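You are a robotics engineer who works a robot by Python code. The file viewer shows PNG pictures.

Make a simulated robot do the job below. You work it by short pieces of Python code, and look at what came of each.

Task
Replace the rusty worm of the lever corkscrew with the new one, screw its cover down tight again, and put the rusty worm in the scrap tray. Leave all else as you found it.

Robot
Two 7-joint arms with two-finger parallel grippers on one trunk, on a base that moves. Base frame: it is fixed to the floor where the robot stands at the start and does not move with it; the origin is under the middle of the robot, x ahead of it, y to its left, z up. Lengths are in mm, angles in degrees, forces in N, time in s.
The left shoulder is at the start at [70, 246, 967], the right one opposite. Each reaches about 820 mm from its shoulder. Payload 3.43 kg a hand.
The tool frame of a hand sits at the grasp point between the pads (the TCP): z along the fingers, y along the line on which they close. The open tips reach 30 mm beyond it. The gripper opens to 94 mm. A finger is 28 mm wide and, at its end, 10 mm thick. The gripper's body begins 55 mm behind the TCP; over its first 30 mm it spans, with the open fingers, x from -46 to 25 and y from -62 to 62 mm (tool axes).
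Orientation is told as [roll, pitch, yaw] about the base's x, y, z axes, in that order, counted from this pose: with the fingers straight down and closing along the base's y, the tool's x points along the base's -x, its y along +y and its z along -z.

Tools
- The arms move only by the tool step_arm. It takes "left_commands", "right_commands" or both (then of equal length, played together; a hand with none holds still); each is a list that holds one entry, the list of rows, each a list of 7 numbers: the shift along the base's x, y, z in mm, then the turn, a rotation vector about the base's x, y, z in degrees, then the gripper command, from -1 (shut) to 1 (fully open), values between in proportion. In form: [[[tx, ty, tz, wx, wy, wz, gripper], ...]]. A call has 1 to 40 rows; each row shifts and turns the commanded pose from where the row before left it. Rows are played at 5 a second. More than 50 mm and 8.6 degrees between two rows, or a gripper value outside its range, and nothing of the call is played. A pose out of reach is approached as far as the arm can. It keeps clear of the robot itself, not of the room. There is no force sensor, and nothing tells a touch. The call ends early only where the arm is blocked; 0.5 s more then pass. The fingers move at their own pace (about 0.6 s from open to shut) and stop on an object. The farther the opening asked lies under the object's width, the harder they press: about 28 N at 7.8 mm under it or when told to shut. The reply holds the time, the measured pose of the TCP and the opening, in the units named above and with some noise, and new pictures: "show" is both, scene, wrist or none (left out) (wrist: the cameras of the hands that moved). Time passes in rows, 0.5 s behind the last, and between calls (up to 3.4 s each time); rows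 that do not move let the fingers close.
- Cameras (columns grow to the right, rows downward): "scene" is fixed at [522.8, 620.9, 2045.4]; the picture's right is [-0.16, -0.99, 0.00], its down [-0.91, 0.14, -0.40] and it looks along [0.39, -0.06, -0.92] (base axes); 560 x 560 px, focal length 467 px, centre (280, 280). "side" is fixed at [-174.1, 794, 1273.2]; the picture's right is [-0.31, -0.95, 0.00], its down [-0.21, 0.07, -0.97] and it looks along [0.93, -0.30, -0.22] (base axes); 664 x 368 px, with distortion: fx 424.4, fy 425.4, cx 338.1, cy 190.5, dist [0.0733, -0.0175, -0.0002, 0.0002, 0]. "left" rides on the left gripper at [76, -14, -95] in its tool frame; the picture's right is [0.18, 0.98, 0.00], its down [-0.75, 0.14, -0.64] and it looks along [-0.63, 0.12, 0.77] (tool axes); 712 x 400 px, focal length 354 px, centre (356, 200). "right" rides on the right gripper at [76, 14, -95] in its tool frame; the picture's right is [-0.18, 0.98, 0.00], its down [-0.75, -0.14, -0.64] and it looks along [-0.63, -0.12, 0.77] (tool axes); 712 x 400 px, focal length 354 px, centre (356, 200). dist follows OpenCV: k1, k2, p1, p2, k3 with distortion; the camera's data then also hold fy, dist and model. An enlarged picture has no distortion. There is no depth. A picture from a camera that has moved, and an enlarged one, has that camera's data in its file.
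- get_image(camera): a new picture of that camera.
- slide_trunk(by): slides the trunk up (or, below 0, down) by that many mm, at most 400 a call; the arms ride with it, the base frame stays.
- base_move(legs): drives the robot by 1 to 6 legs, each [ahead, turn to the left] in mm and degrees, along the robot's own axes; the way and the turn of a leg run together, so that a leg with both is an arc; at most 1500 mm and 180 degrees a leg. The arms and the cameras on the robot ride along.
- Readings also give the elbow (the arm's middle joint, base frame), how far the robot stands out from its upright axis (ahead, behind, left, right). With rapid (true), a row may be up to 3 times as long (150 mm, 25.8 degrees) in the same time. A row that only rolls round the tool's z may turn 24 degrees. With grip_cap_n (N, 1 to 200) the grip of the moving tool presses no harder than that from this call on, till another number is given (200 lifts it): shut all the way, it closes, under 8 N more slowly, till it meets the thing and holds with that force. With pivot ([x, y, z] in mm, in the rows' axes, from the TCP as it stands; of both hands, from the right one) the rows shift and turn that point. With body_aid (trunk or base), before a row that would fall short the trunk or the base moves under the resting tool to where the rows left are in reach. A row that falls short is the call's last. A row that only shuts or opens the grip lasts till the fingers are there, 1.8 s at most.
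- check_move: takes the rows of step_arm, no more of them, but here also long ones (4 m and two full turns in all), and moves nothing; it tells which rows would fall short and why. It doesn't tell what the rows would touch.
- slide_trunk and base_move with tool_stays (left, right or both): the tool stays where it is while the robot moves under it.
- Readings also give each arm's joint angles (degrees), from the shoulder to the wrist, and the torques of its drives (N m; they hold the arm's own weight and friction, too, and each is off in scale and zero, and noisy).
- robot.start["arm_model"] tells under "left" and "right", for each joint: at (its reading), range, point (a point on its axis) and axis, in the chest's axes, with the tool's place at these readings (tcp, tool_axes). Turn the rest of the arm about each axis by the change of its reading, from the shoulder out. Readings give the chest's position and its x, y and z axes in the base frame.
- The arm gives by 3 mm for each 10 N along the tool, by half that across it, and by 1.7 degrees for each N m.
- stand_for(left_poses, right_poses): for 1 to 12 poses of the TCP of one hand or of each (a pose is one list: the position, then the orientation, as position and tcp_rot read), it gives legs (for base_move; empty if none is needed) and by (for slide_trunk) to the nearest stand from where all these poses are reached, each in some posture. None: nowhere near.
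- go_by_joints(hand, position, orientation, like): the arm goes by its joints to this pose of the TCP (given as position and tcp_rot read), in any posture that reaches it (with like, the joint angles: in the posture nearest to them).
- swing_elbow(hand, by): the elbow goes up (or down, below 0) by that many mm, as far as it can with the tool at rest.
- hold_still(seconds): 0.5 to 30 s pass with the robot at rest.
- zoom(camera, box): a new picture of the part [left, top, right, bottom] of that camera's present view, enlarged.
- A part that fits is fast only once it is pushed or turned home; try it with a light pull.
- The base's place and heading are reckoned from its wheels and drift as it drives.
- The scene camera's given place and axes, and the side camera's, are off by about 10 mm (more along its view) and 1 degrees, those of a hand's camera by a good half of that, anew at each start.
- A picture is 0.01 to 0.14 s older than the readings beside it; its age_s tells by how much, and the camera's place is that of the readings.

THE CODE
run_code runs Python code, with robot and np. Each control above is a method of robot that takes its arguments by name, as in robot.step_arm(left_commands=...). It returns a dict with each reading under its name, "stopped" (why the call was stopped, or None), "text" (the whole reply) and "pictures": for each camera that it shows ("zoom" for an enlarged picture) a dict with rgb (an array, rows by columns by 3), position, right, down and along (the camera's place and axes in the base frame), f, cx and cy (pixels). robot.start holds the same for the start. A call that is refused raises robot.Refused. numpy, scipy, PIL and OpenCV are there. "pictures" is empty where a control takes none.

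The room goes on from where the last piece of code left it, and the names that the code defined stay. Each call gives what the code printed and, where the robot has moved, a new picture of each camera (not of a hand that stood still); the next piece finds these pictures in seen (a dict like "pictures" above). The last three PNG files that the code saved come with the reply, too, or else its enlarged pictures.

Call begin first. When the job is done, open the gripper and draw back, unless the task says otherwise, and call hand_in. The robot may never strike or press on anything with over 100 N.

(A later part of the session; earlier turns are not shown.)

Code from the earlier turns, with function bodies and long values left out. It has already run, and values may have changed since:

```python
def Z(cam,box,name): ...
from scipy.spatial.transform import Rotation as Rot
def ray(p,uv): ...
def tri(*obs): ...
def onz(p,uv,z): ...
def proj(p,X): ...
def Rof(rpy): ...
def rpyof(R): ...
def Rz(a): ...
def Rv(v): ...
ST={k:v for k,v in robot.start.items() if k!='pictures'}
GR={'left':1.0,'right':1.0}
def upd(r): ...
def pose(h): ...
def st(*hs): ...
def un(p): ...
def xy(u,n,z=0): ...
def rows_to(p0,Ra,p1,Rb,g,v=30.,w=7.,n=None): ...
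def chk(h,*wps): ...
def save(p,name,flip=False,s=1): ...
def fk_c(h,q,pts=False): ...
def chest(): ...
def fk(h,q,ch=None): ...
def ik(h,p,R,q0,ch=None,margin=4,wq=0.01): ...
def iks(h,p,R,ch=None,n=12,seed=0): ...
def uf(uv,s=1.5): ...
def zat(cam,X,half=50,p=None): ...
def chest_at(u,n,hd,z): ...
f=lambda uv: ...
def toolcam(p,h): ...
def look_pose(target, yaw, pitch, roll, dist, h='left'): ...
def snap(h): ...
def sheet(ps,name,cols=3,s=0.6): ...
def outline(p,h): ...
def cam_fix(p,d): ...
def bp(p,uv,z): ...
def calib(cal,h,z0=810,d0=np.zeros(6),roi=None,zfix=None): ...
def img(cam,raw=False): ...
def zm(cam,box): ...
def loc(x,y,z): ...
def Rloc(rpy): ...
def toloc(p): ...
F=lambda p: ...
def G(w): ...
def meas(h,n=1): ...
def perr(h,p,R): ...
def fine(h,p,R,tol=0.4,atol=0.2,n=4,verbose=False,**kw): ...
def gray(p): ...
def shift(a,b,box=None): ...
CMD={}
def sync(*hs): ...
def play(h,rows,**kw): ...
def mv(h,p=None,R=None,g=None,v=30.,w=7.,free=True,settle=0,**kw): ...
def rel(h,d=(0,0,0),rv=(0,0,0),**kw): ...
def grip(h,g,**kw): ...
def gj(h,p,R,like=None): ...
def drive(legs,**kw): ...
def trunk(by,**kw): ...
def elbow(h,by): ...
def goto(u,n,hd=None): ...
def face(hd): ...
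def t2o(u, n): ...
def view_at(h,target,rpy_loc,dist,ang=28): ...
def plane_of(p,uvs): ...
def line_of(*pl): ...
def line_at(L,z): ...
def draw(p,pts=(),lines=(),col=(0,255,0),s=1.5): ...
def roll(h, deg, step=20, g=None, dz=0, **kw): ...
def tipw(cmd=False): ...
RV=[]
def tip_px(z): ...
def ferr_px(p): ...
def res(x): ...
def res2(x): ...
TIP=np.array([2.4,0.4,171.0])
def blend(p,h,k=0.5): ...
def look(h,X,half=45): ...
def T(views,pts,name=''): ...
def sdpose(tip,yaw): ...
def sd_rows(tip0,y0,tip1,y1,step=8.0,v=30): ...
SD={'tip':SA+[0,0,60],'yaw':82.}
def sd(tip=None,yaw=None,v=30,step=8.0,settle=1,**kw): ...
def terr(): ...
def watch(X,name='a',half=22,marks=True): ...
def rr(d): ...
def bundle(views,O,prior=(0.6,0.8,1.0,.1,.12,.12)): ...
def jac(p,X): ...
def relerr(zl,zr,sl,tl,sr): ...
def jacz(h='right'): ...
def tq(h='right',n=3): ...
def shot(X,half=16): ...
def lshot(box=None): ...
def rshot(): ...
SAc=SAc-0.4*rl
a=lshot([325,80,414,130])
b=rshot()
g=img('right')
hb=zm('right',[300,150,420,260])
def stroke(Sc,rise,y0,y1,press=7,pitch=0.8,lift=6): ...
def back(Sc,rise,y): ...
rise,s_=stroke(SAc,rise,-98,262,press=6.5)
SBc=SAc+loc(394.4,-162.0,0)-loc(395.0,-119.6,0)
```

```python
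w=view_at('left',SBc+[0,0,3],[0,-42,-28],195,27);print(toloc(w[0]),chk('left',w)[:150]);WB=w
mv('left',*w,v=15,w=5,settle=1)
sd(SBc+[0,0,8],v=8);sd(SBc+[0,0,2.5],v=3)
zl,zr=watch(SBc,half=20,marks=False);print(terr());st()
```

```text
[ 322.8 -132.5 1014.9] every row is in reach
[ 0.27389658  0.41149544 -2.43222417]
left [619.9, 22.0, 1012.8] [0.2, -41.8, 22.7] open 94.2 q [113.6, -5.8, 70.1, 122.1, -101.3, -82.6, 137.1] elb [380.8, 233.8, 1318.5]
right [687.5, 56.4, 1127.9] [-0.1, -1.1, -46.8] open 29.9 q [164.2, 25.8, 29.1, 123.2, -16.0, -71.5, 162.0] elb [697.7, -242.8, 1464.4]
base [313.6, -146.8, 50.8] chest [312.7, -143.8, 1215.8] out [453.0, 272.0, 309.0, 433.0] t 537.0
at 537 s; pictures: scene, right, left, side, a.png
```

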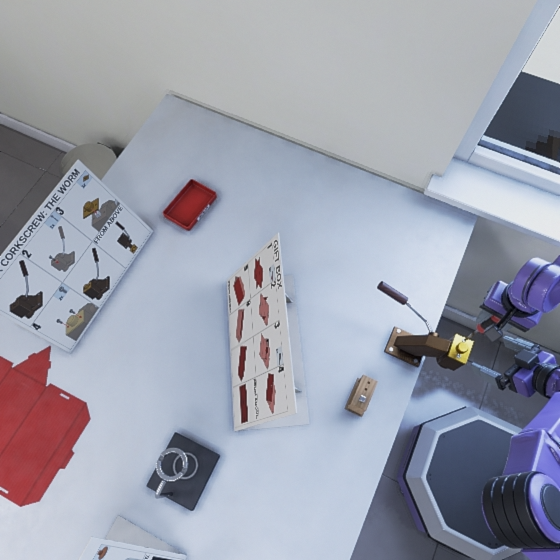

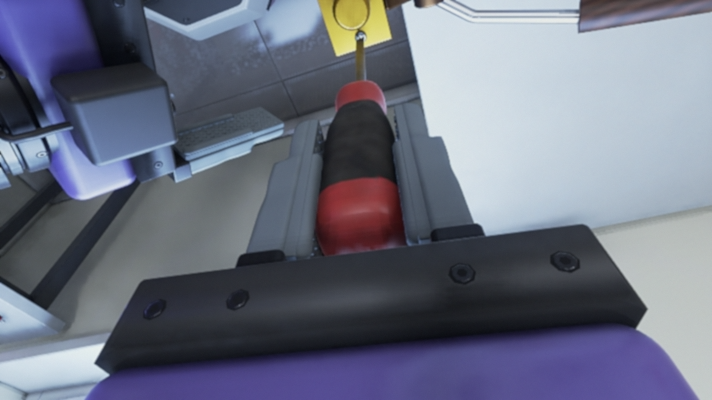

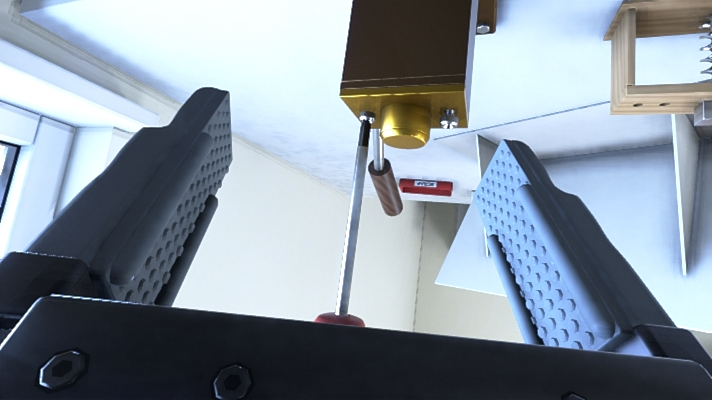

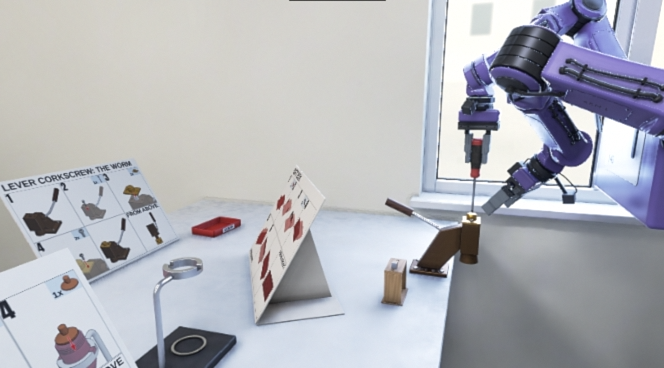

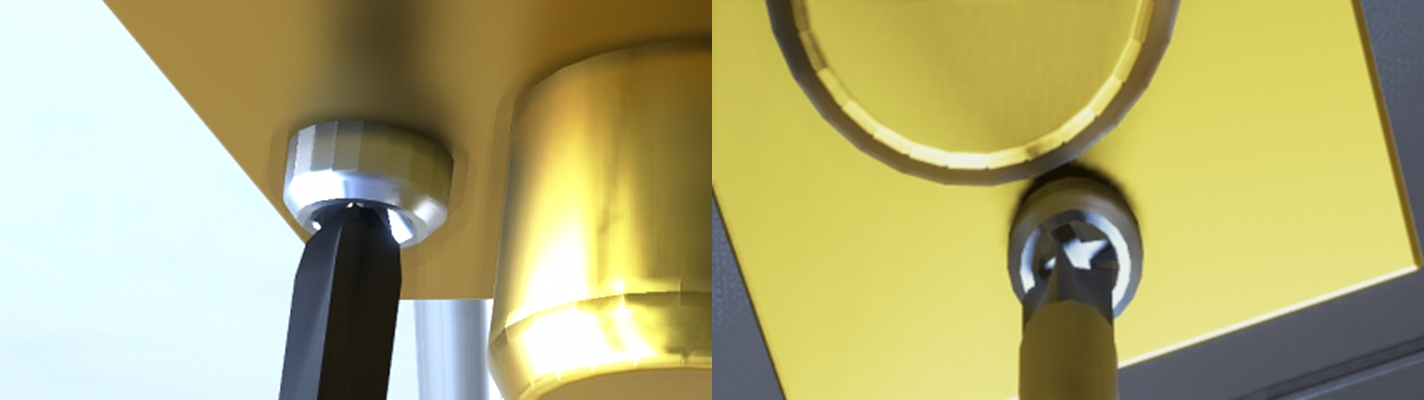

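```python
SBc=SBc+np.array([0,0,1.5])
u,v=proj(img('left'),SBc);LBOX=[u-44,v-28,u+45,v+22]
ims=[];rise=0
rise,s_=stroke(SBc,rise,-98,262,press=7.5);ims+=s_;print(terr().round(1))
back(SBc,rise,-98);print(terr().round(1))
rise,s_=stroke(SBc,rise,-98,262,press=6.5);ims+=s_;print(terr().round(1))
sheet(ims,'a',s=0.65);print(rise)
```

```text
seat [ 0.5 -0.3  3.6] end [1.  0.5 3.7] [ 8.66 -1.09  2.27  0.01  0.11  0.4  -0.06] 29.9
[ 1.7  0.4 -2.9]
[ 0.7 -0.5 -2.1]
seat [0.6 1.  4.3] end [2.  0.3 2.9] [ 9.02 -0.91  3.02  0.3   0.49  0.63 -0.1 ] 29.9
[ 1.6 -0.5 -3.7]
1.6
at 579 s; pictures: scene, right, side, a.png
```

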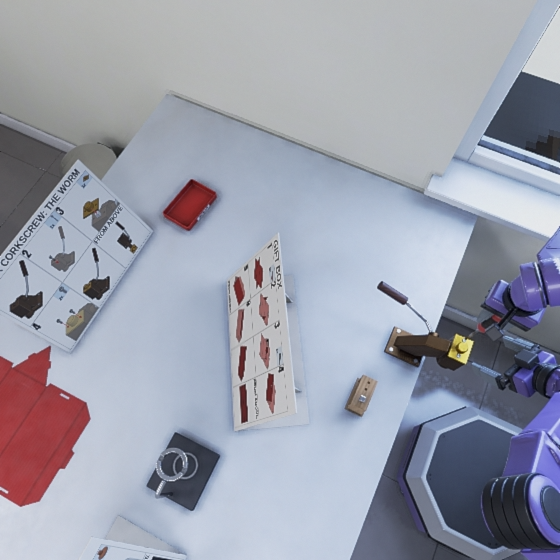

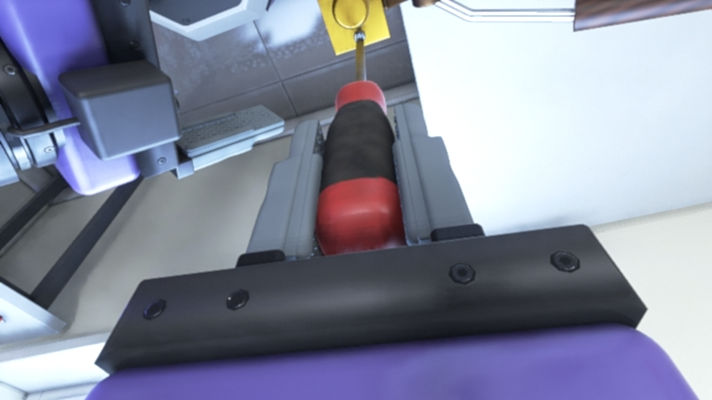

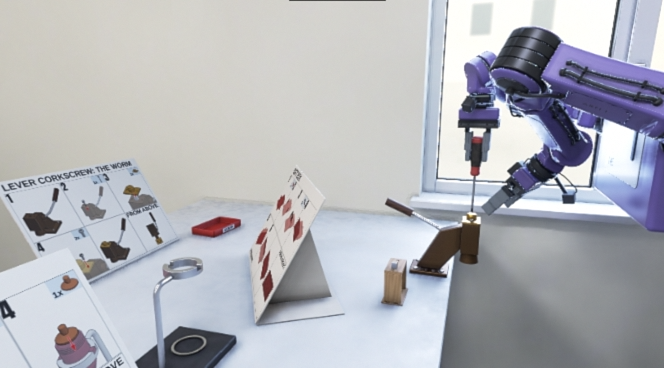

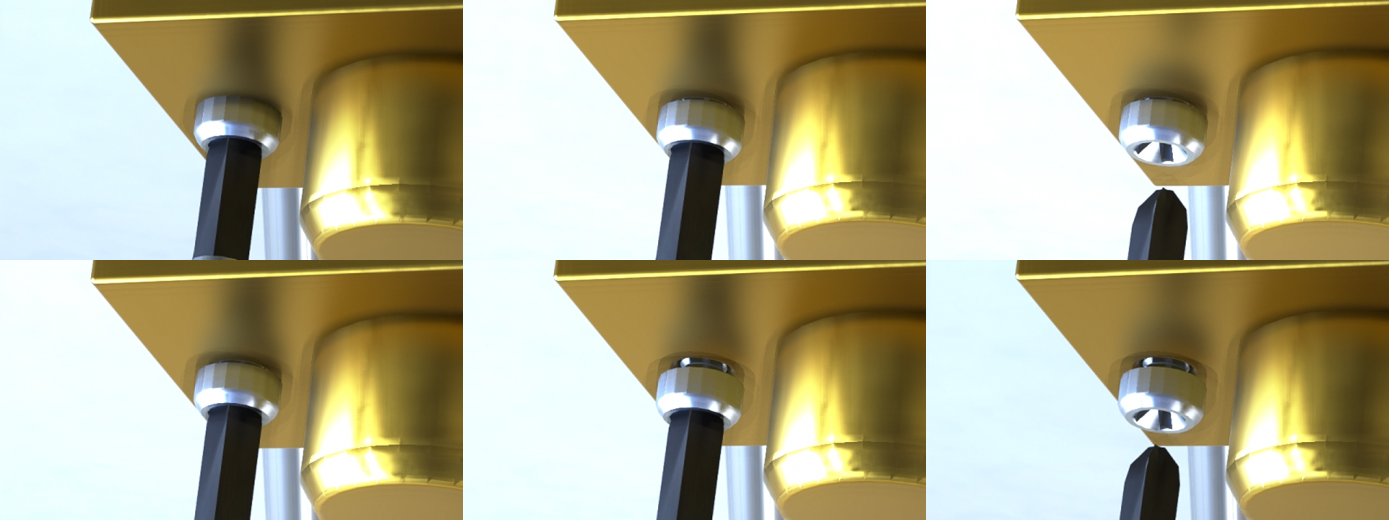

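```python
sd(SBc+[0,0,12],v=3)
def tip_y():
    z=lshot([u-44,v-10,u+45,v+40]);return z
a=tip_y();print(terr().round(1))
upd(robot.step_arm(right_commands=[[[0,0,0.04,0,0,0,-1]]*40]));upd(robot.step_arm(right_commands=[[[0,0,0.04,0,0,0,-1]]*40]))
b=tip_y();print(terr().round(1))
upd(robot.step_arm(right_commands=[[[0,0,0.06,0,0,0,-1]]*40]))
c=tip_y();print(terr().round(1))
sheet([a,b,c],'a',s=0.65)
```

```text
[ 2.3 -0.4 -3.6]
[ 2.3 -0.4 -3.8]
[ 1.8 -1.3  0.8]
at 605 s; pictures: scene, right, side, a.png
```

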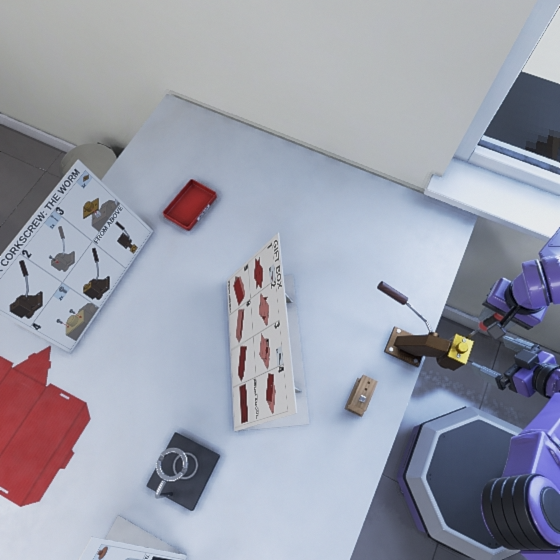

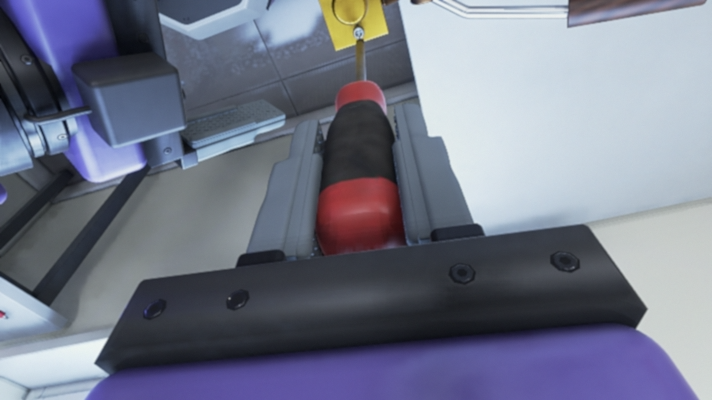

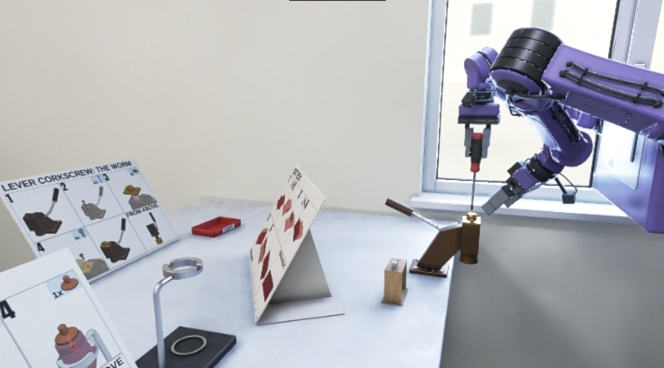

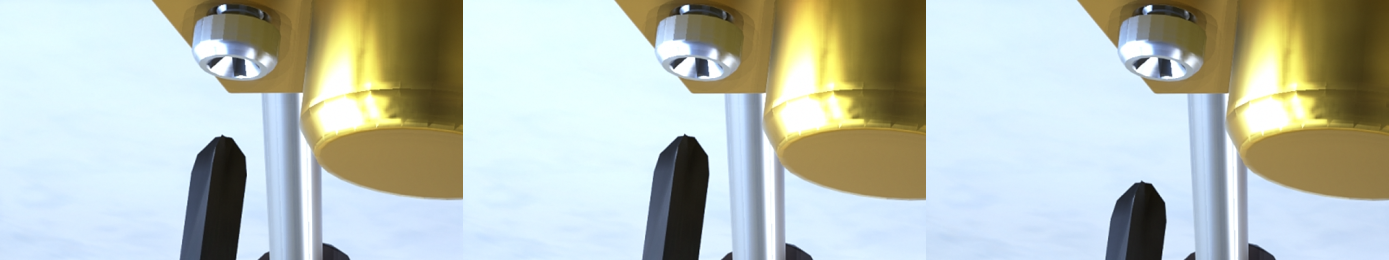

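```python
def play(h,rows,**kw):
    r=None;ip,iR=CMD[h][0].copy(),CMD[h][1].copy()
    for i in range(0,len(rows),40):
        out=[];qp,qR=CMD[h][0].copy(),CMD[h][1].copy()
        for w in rows[i:i+40]:
            ip=ip+np.array(w[:3]);iR=Rv(w[3:6])@iR
            dp=np.round(ip-qp,1);dr=np.round(Rot.from_matrix(iR@qR.T).as_rotvec(degrees=True),1)
            qp=qp+dp;qR=Rv(dr)@qR;out.append([float(x)+0.0 for x in list(dp)+list(dr)]+[w[6]])
        r=upd(robot.step_arm(**{h+'_commands':[out]},**kw));CMD[h]=[qp,qR];GR[h]=out[-1][6]
        e,a=perr(h,*CMD[h])
        if r.get('stopped') or np.linalg.norm(e)>14 or np.linalg.norm(a)>5:
            print('SHORT',h,e,a,[l for l in r['text'].split('\n') if not l.startswith(('left_','right_','chest','stands','robot x','trunk','time'))]);sync(h);r['stopped']=r.get('stopped') or 'short';break
    return r
def sd(tip=None,yaw=None,v=30,step=8.0,settle=1,**kw):
    tip=SD['tip'] if tip is None else np.array(tip,float);yaw=SD['yaw'] if yaw is None else yaw
    p0,R0_=sdpose(SD['tip'],SD['yaw']);rows=sd_rows(SD['tip'],SD['yaw'],tip,yaw,step,v)
    a,A=CMD['right'];c=rows_to(a,A,p0,R0_,-1,5,2)
    if len(c)==1 and np.linalg.norm(c[0][:6])<0.2:
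        rows[0]=[x+y for x,y in zip(rows[0][:6],c[0][:6])]+[-1]
    else: rows=c+rows
    r=play('right',rows+[[0,0,0,0,0,0,-1]]*settle,**kw);SD['tip']=tip.copy();SD['yaw']=yaw
    if r.get('stopped'): raise RuntimeError('stopped')
    return r
SBc[2]=957.6;ims=[]
for i in range(2):
    back(SBc,rise,-98);print(terr().round(1))
    rise,s_=stroke(SBc,rise,-98,262,press=6.5);ims+=s_;print(terr().round(1))
sheet(ims,'a',s=0.65);print(rise)
```

```text
[0.4 0.  0.9]
seat [0.4 0.  3.5] end [1.7 0.4 4.3] [11.67 -0.72  4.47 -0.13  0.11  0.34 -0.03] 29.9
[1.6 0.3 1.5]
[ 0.4 -0.7  1. ]
seat [2.2 0.1 4.6] end [1.6 0.4 4.9] [11.88 -0.44  4.53 -0.47 -0.07  0.35 -0.09] 29.9
[ 1.2 -0.2  0.2]
3.2
at 657 s; pictures: scene, right, side, a.png
```

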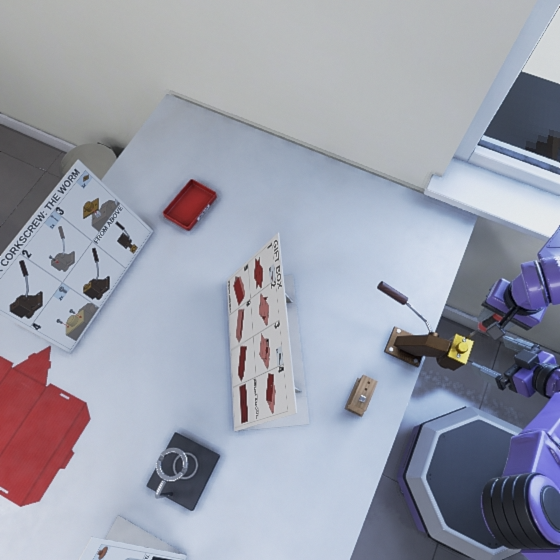

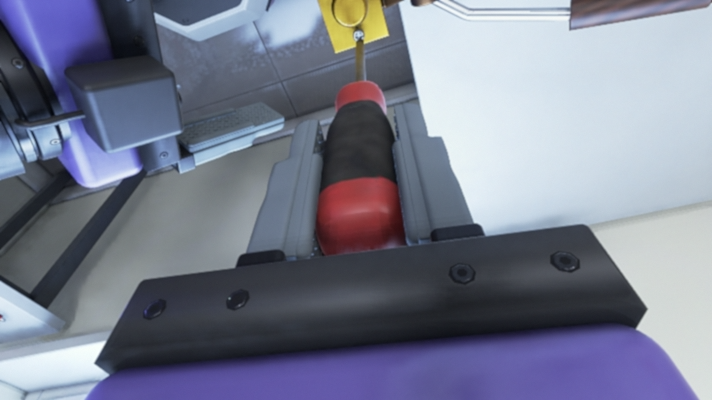

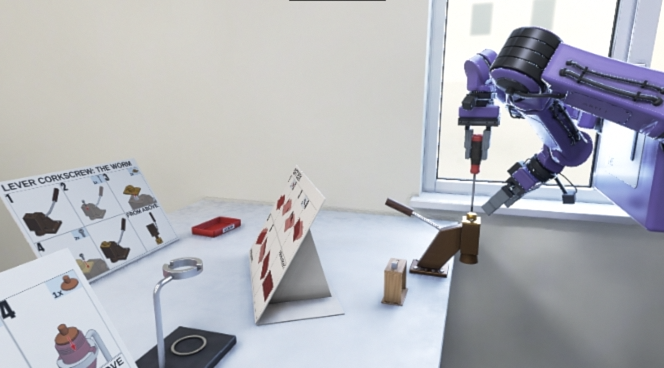

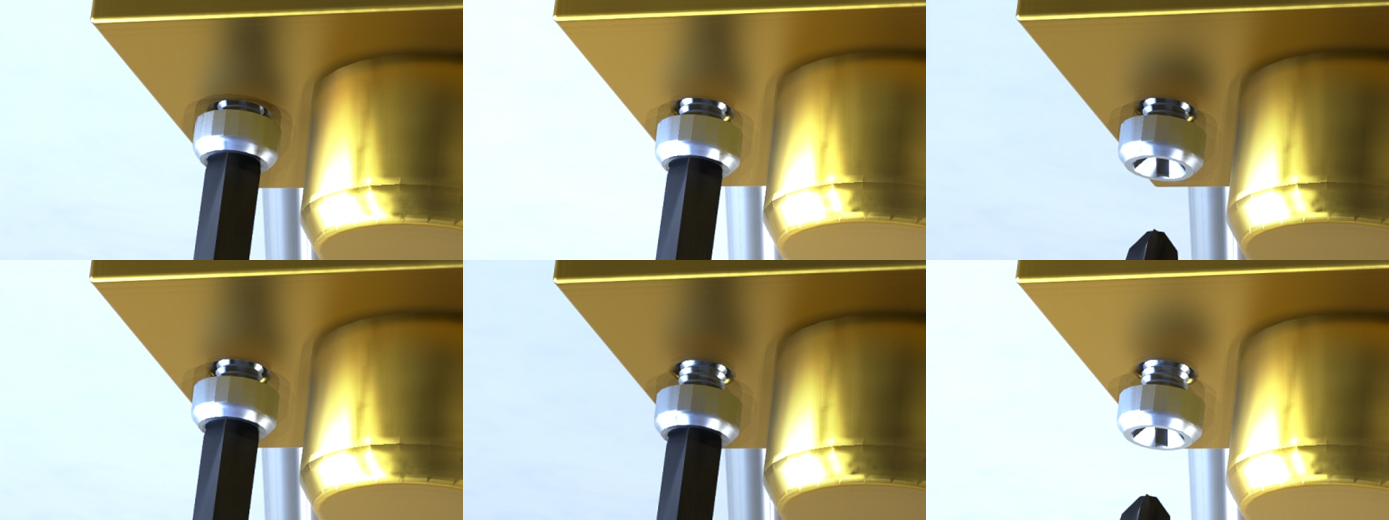

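```python
back(SBc,rise,-98)
_,s_=stroke(SBc,rise,-98,262,press=6,pitch=0.3);sheet(s_,'a',s=0.65)
sd(SBc+[0,0,35],v=5)
CB0=look('left',loc(394.6,-141,957),45);save(CB0,'b',s=1.5)
```

```text
seat [0.6 0.6 4.1] end [ 0.7 -0.2  2.9] [12.78 -0.56  4.51 -1.18  0.29  0.06  0.  ] 29.9
at 685 s; pictures: scene, right, side, a.png, b.png
```

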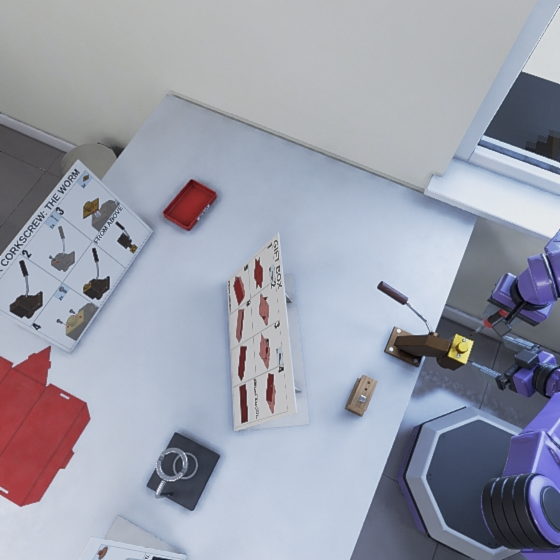

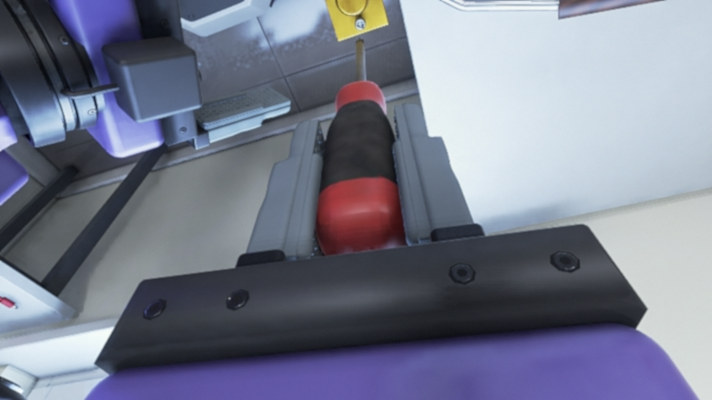

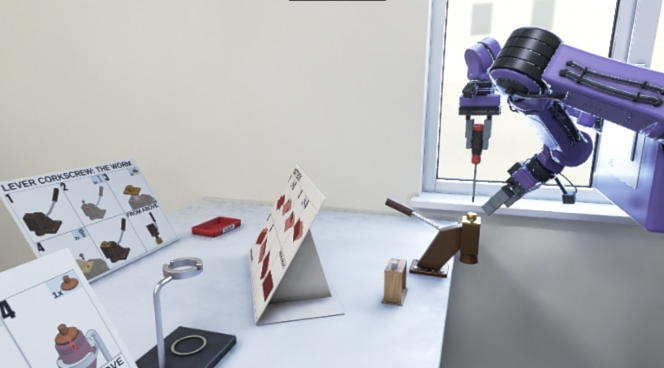

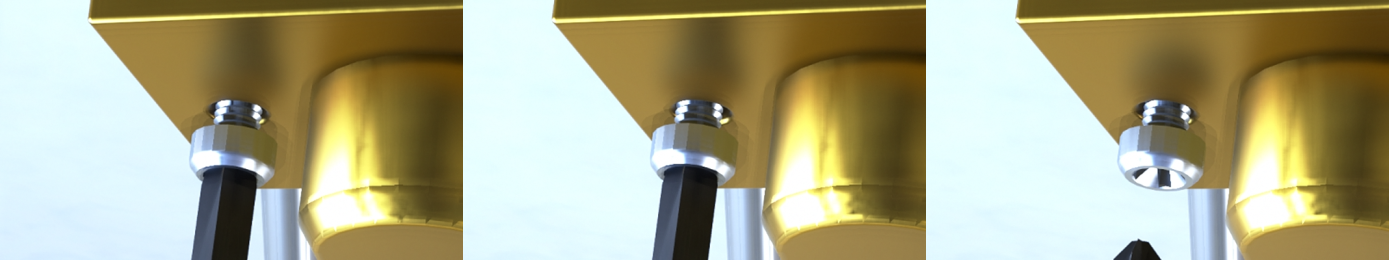

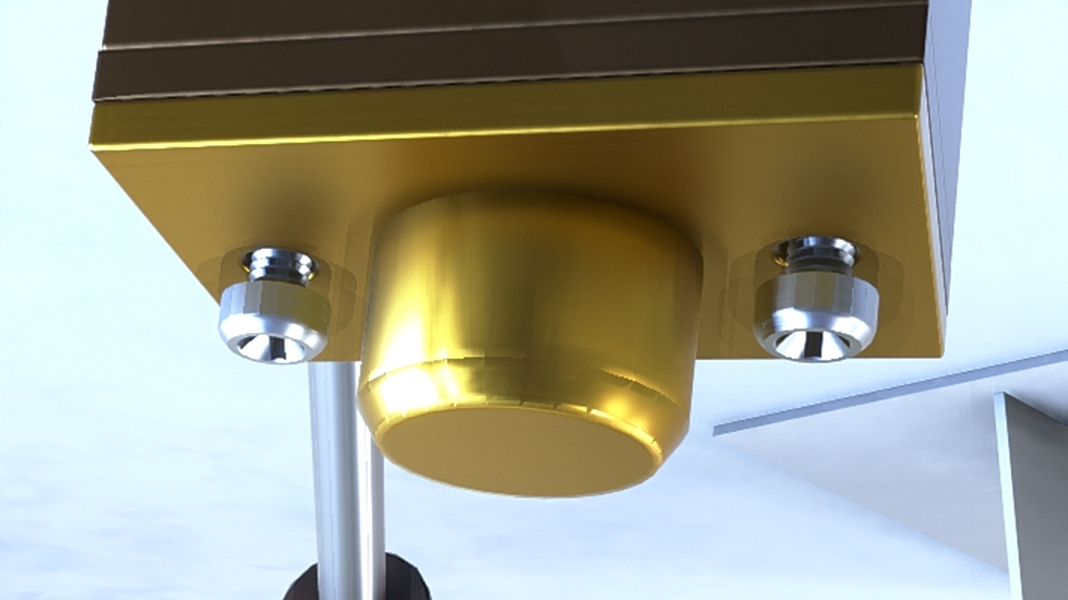

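```python
CC=loc(394.6,-140.9,952.7)
def cam_pose(h,C,rpy_loc):
    R=Rloc(rpy_loc);c=np.array([68,-15,-80.5]) if h=='left' else np.array([77,12,-102.5])
    return np.array(C)-R@c,R
def would_see(h,w,X):
    t=toolcam(img(h),h);return proj(t,w[1].T@(np.array(X)-w[0])).round()
sd(yaw=120,step=8.3);sd(loc(394,-300,1010),v=20)
for C,rpy in[((370,-370,1010),[0,-42,118]),((390,-380,1000),[0,-45,122]),((420,-380,1010),[0,-40,130]),((350,-370,1010),[0,-40,112])]:
    w=cam_pose('right',loc(*C),rpy);print(C,rpy,'tcp',toloc(w[0]),'tip',toloc(w[0]+w[1]@TIP),would_see('right',w,CC),chk('right',w)[:120])
```

```text
(370, -370, 1010) [0, -42, 118] tcp [ 321.5 -253.3  985.4] tip [ 268.3 -154.   856.7] [177. 175.] every row is in reach
(390, -380, 1000) [0, -45, 122] tcp [ 332.9 -266.   982. ] tip [ 269.4 -165.1  859.4] [182. 177.] every row is in reach
(420, -380, 1010) [0, -40, 130] tcp [ 348.9 -276.6  981. ] tip [ 279.1 -194.1  848.4] [181. 190.] every row is in reach
(350, -370, 1010) [0, -40, 112] tcp [ 314.3 -249.7  981. ] tip [ 273.5 -149.7  848.4] [188. 188.] every row is in reach
at 691 s; pictures: scene, right, side
```

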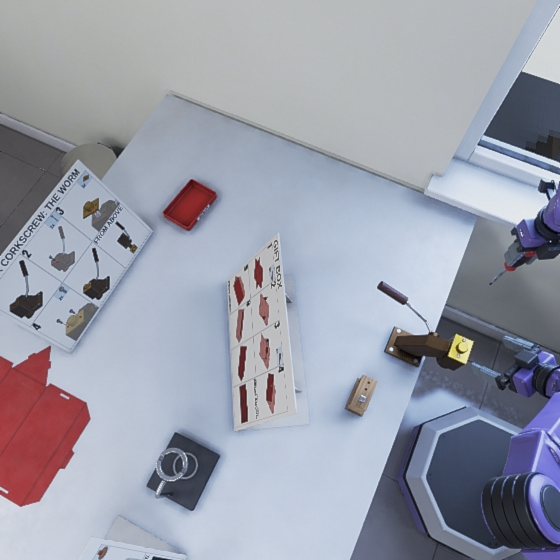

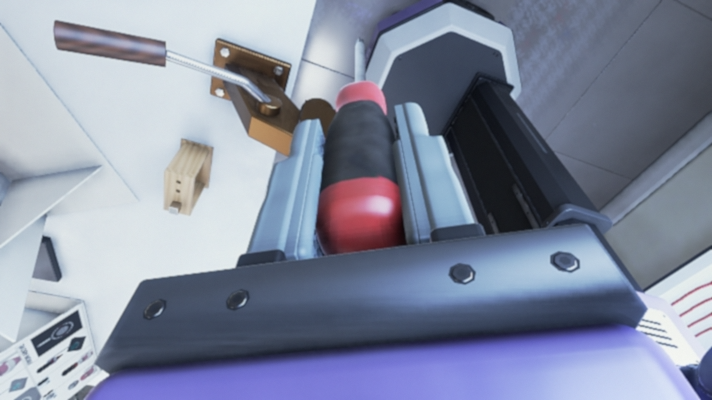

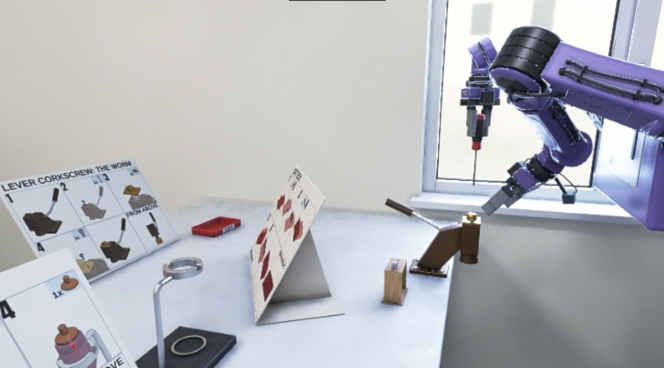

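```python
RK=Rloc([0,0,-90.9])
print(chk('left',(loc(340,-110,1070),Rloc([0,-30,-40])),(CC+[0,0,95],RK)))
mv('left',loc(340,-110,1070),Rloc([0,-30,-40]),v=20);mv('left',CC+[0,0,95],RK,g=G(44),v=20)
WO=cam_pose('right',loc(385,-375,1005),[0,-46,121]);print(would_see('right',WO,CC))
w0=(WO[0]+[0,0,120]+loc(0,-40,0)-loc(0,0,0),WO[1]);print(chk('right',w0,WO))
mv('right',*w0,v=20);mv('right',*WO,v=20,settle=1);st()
save(look('right',CC+[0,0,10],45),'a',s=1.5)
```

```text
every row is in reach
[180. 161.]
every row is in reach
left [672.1, 71.6, 1046.3] [-0.2, 0.0, -40.3] open 43.6 q [102.5, -5.5, 82.7, 83.2, -45.6, -100.1, 26.9] elb [387.2, 244.2, 1269.5]
right [724.1, -54.8, 990.4] [-0.4, -46.0, 172.3] open 29.9 q [120.1, 85.9, 43.7, 119.7, -21.4, -92.8, -71.9] elb [798.6, -394.0, 1211.6]
base [313.6, -146.8, 50.8] chest [311.9, -144.6, 1212.1] out [463.0, 272.0, 309.0, 602.0] t 699.0
at 700 s; pictures: scene, right, left, side, a.png
```

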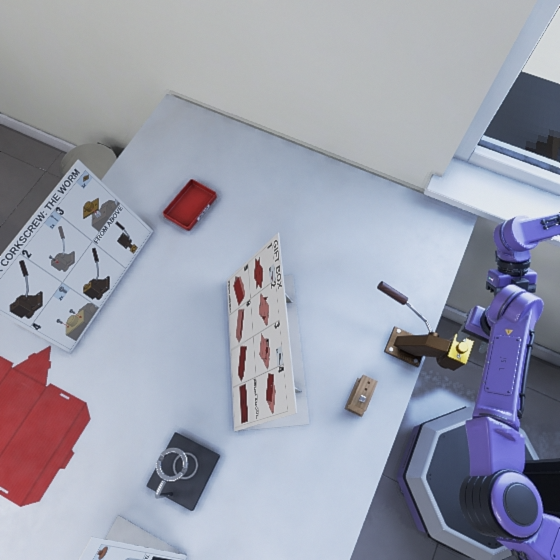

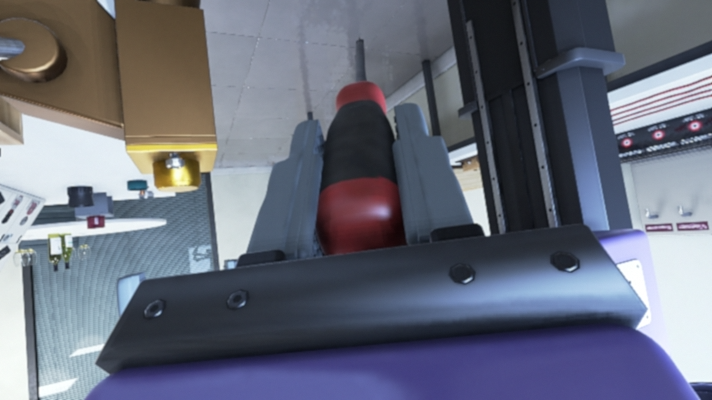

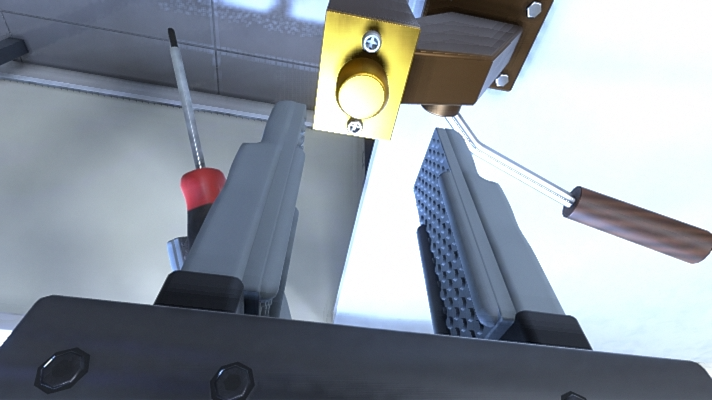

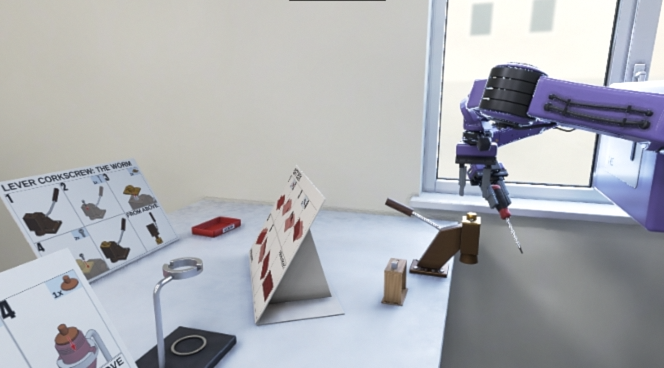

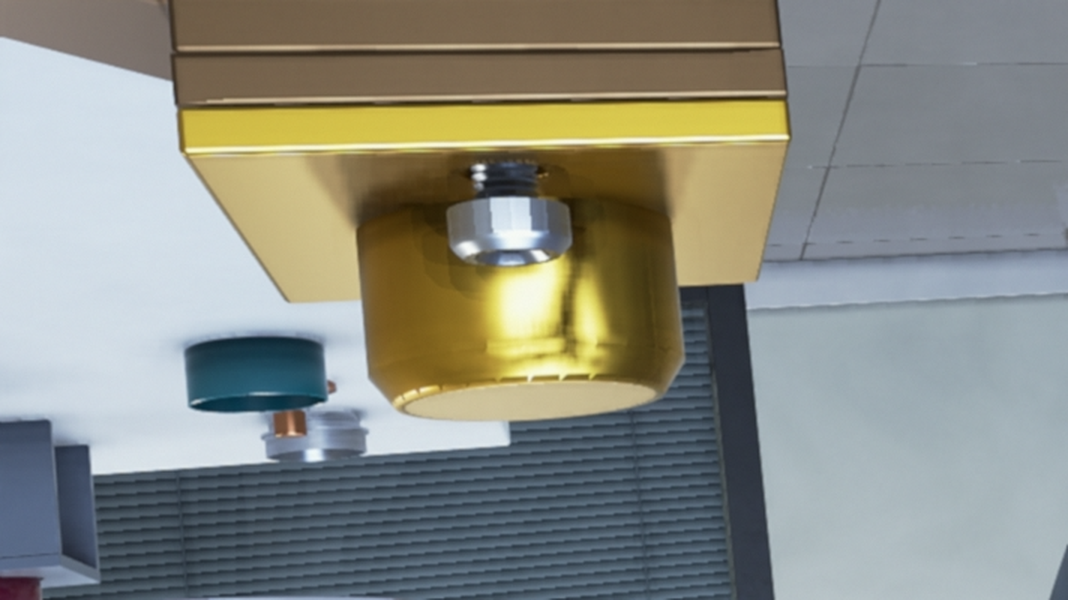

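```python
c_=[x.copy() for x in CMD['right']];elbow('right',130);CMD['right']=c_;st('right')
mv('left',CC+[0,0,60],RK,v=15);mv('left',CC+[0,0,42],RK,v=6,settle=1)
zl=look('left',CC+[0,0,10],70);zr=look('right',CC+[0,0,15],55)
pl_,Rl_=pose('left')
save(draw(zl,[CC+[0,0,15.8]]),'a');save(zr,'b',flip=True,s=1.5);print(toloc(pl_),perr('left',*CMD['left']))
```

```text
right [723.0, -55.3, 991.6] [-0.4, -46.0, 172.3] open 29.9 q [153.0, 56.1, -2.6, 119.7, -0.3, -72.9, -102.9] elb [796.7, -321.7, 1342.7]
base [313.6, -146.8, 50.8] chest [312.8, -144.0, 1212.5] out [455.0, 272.0, 309.0, 565.0] t 701.3
[ 395.5 -139.2  993.9] (array([-0.8 ,  1.73, -0.85]), array([-0.12,  0.19, -0.16]))
at 705 s; pictures: scene, left, side, a.png, b.png
```

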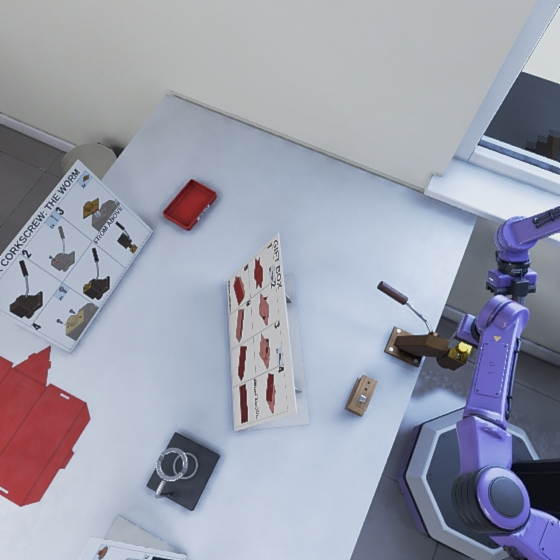

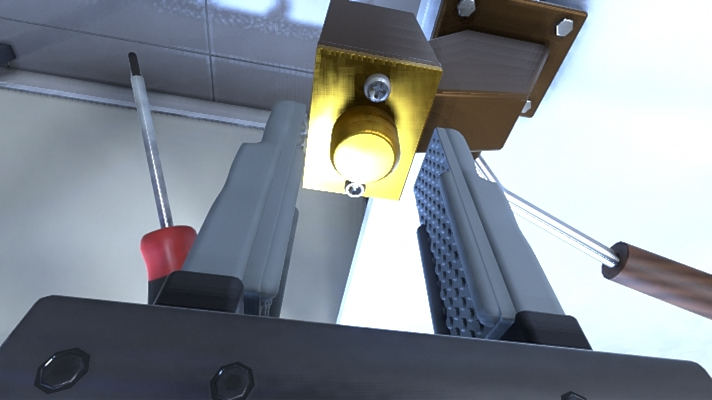

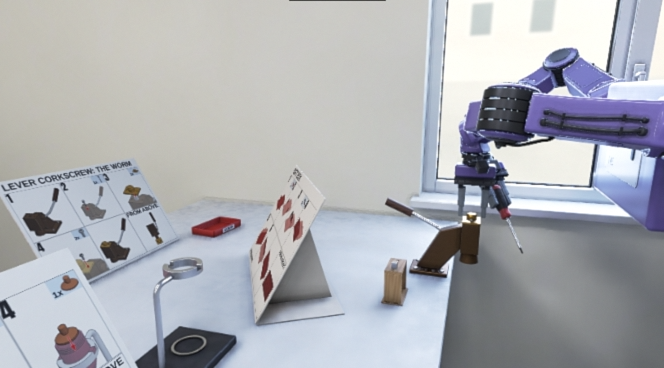

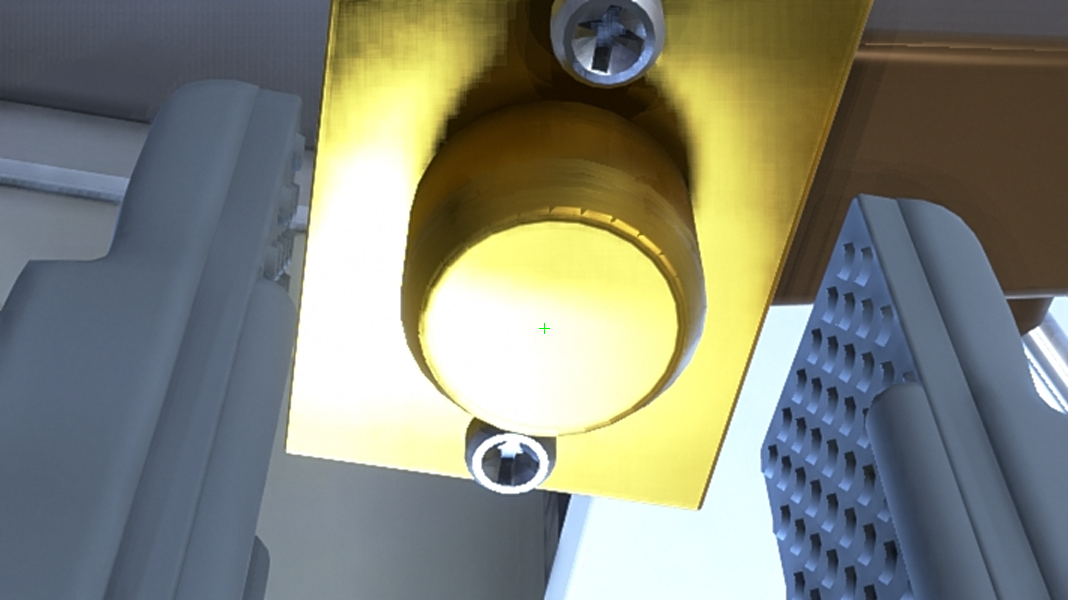

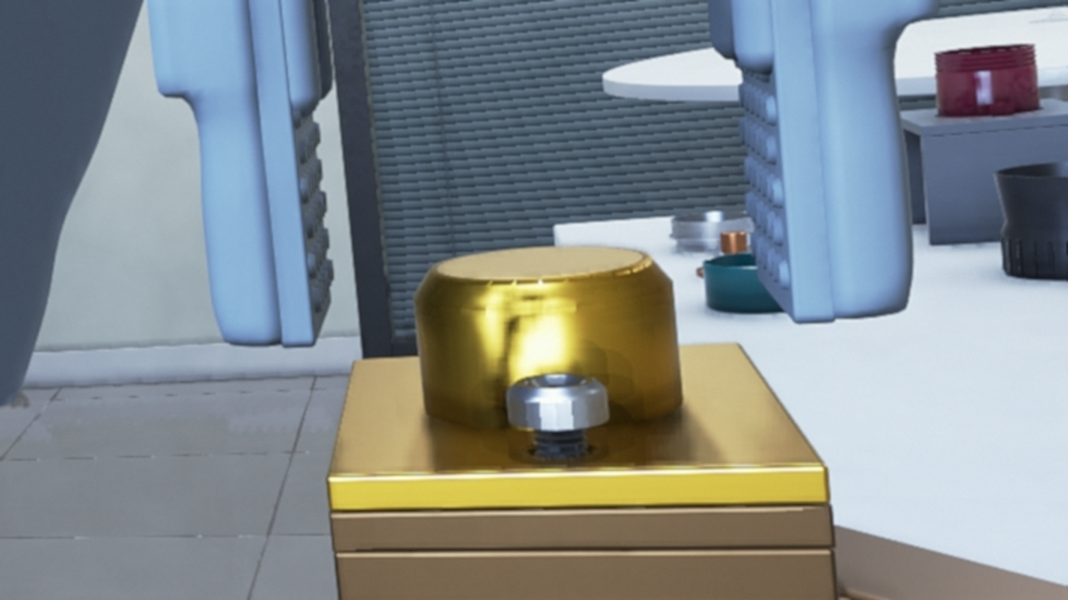

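```python
def L(d): return Rz(50.8)@np.array(d,float)
rel('left',L([0,-0.8,-9]),v=3,settle=1,free=False)
print(grip('left',-1,grip_cap_n=10))
COV=[x.copy() for x in CMD['left']];covread=pose('left')
pr0=img('right');u,v=proj(pr0,CC+[0,0,10]);RBOX=[u-80,v-42,u+80,v+48]
def rs(box=None): upd(robot.hold_still(seconds=0.5));return blend(zm('right',box or RBOX),'right')
def fl(p): return np.ascontiguousarray((p['rgb'] if isinstance(p,dict) else p)[::-1,::-1])
a=rs();CL0=img('left');t0=tq('left',2)
rel('left',[0,0,2.5],v=1.5,settle=1,free=False);b=rs();print((tq('left',2)-t0).round(2),perr('left',*CMD['left']))
sheet([fl(a),fl(b)],'a',cols=2,s=1)
```

```text
25.6
[ 0.38  0.23  0.26 -0.18 -0.07 -0.03 -0.02] (array([-0.9 ,  1.33, -0.45]), array([-0.12,  0.19, -0.16]))
at 712 s; pictures: scene, left, side, a.png
```

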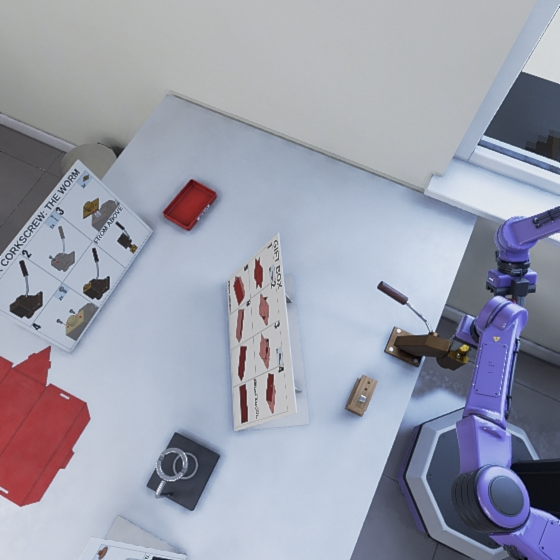

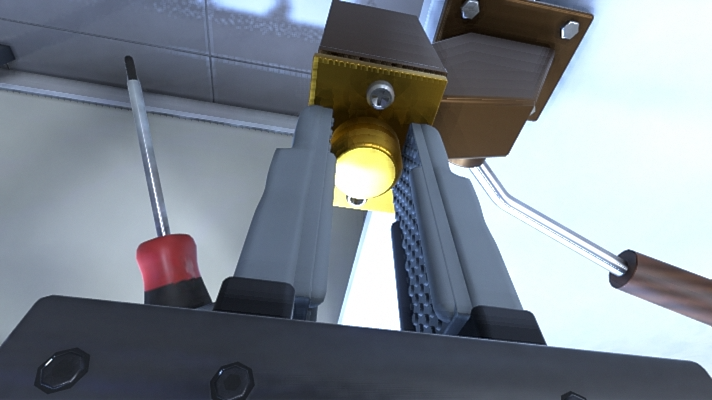

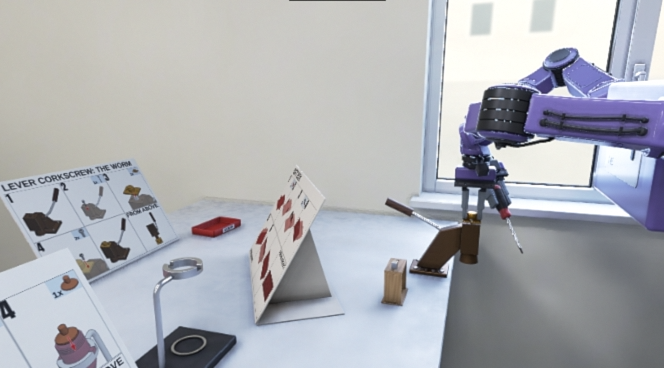

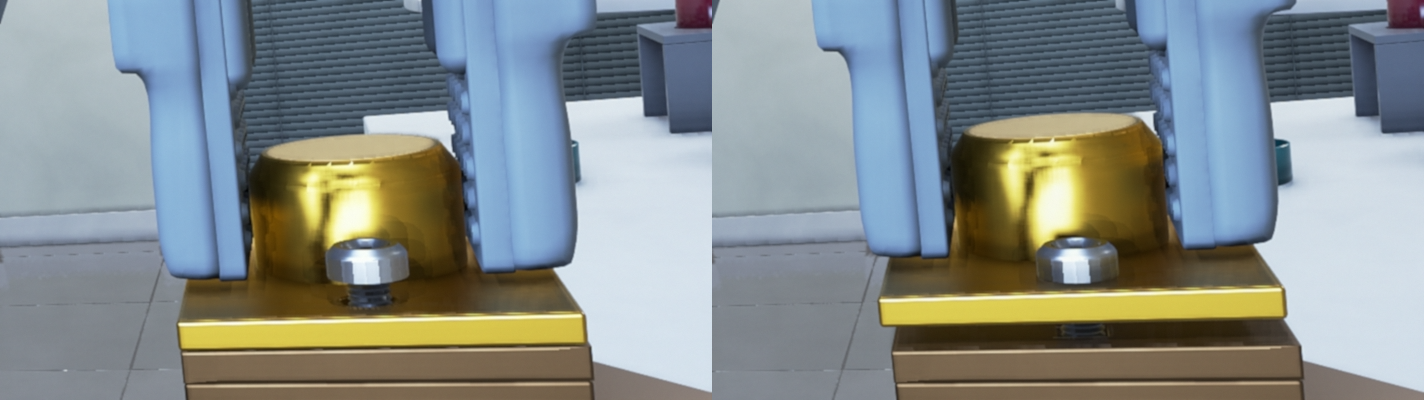

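```python
print(grip('left',-1,grip_cap_n=20))
ims=[]
for d in([0.6,0,2.5],[0,0,2.5],[0,0,3],[0,0,3]):
    rel('left',L(d),v=1.5,settle=1,free=False);ims.append(fl(rs()));dt=(tq('left',1)-t0);e=perr('left',*CMD['left'])[0];print(dt.round(2),e)
    if e[2]<-2.5:break
sheet(ims,'a',cols=2,s=1)
```

```text
25.6
[ 0.21  0.25  0.54 -0.21 -0.06 -0.06  0.  ] [-0.   -0.37 -0.05]
[ 0.52 -0.01  0.31 -0.05 -0.03 -0.05 -0.01] [-0.4  -0.27 -1.05]
[ 0.81  0.56  0.37  0.02 -0.02 -0.06  0.04] [-1.7   0.83 -1.05]
[ 0.17  0.88  0.39  0.13 -0.02 -0.02 -0.05] [ 0.3   2.33 -0.45]
at 720 s; pictures: scene, left, side, a.png
```

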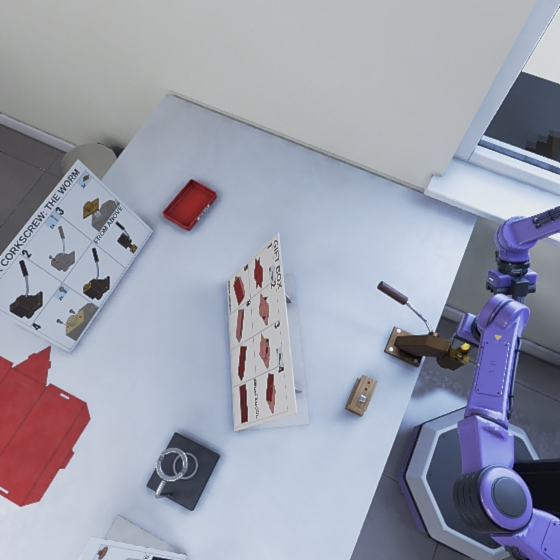

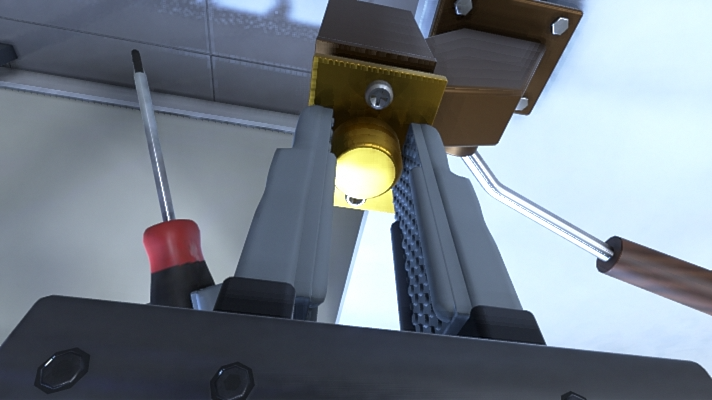

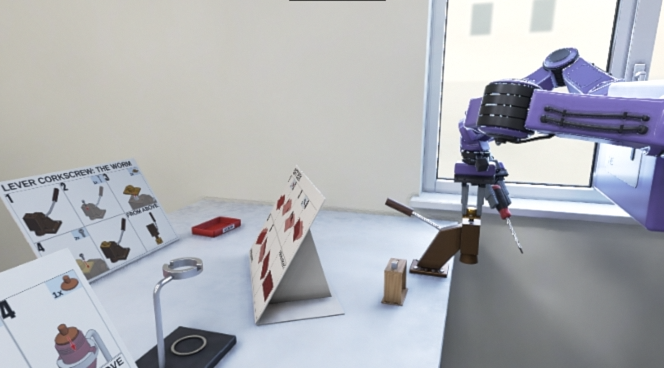

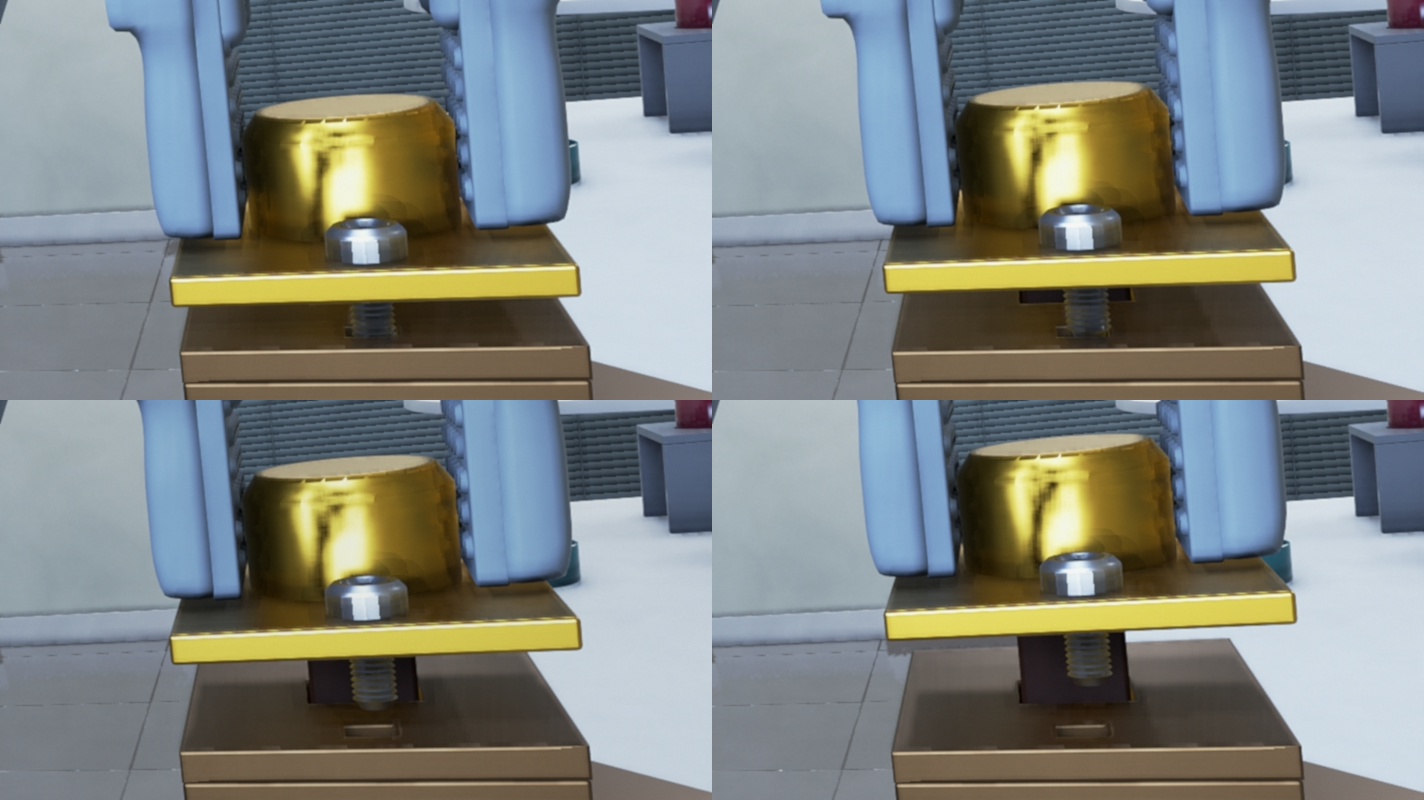

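```python
rel('left',[0,0,8],v=3,settle=0,free=False);rel('left',[0,0,10],v=4,settle=1,free=False)
a=rs([u-80,v-25,u+80,v+65]);save(fl(a),'a',s=1.5)
print(shift(CL0,img('left'),[335,60,410,200]))
```

```text
[ 0.26633176 -0.6336919 ]
at 722 s; pictures: scene, left, side, a.png
```

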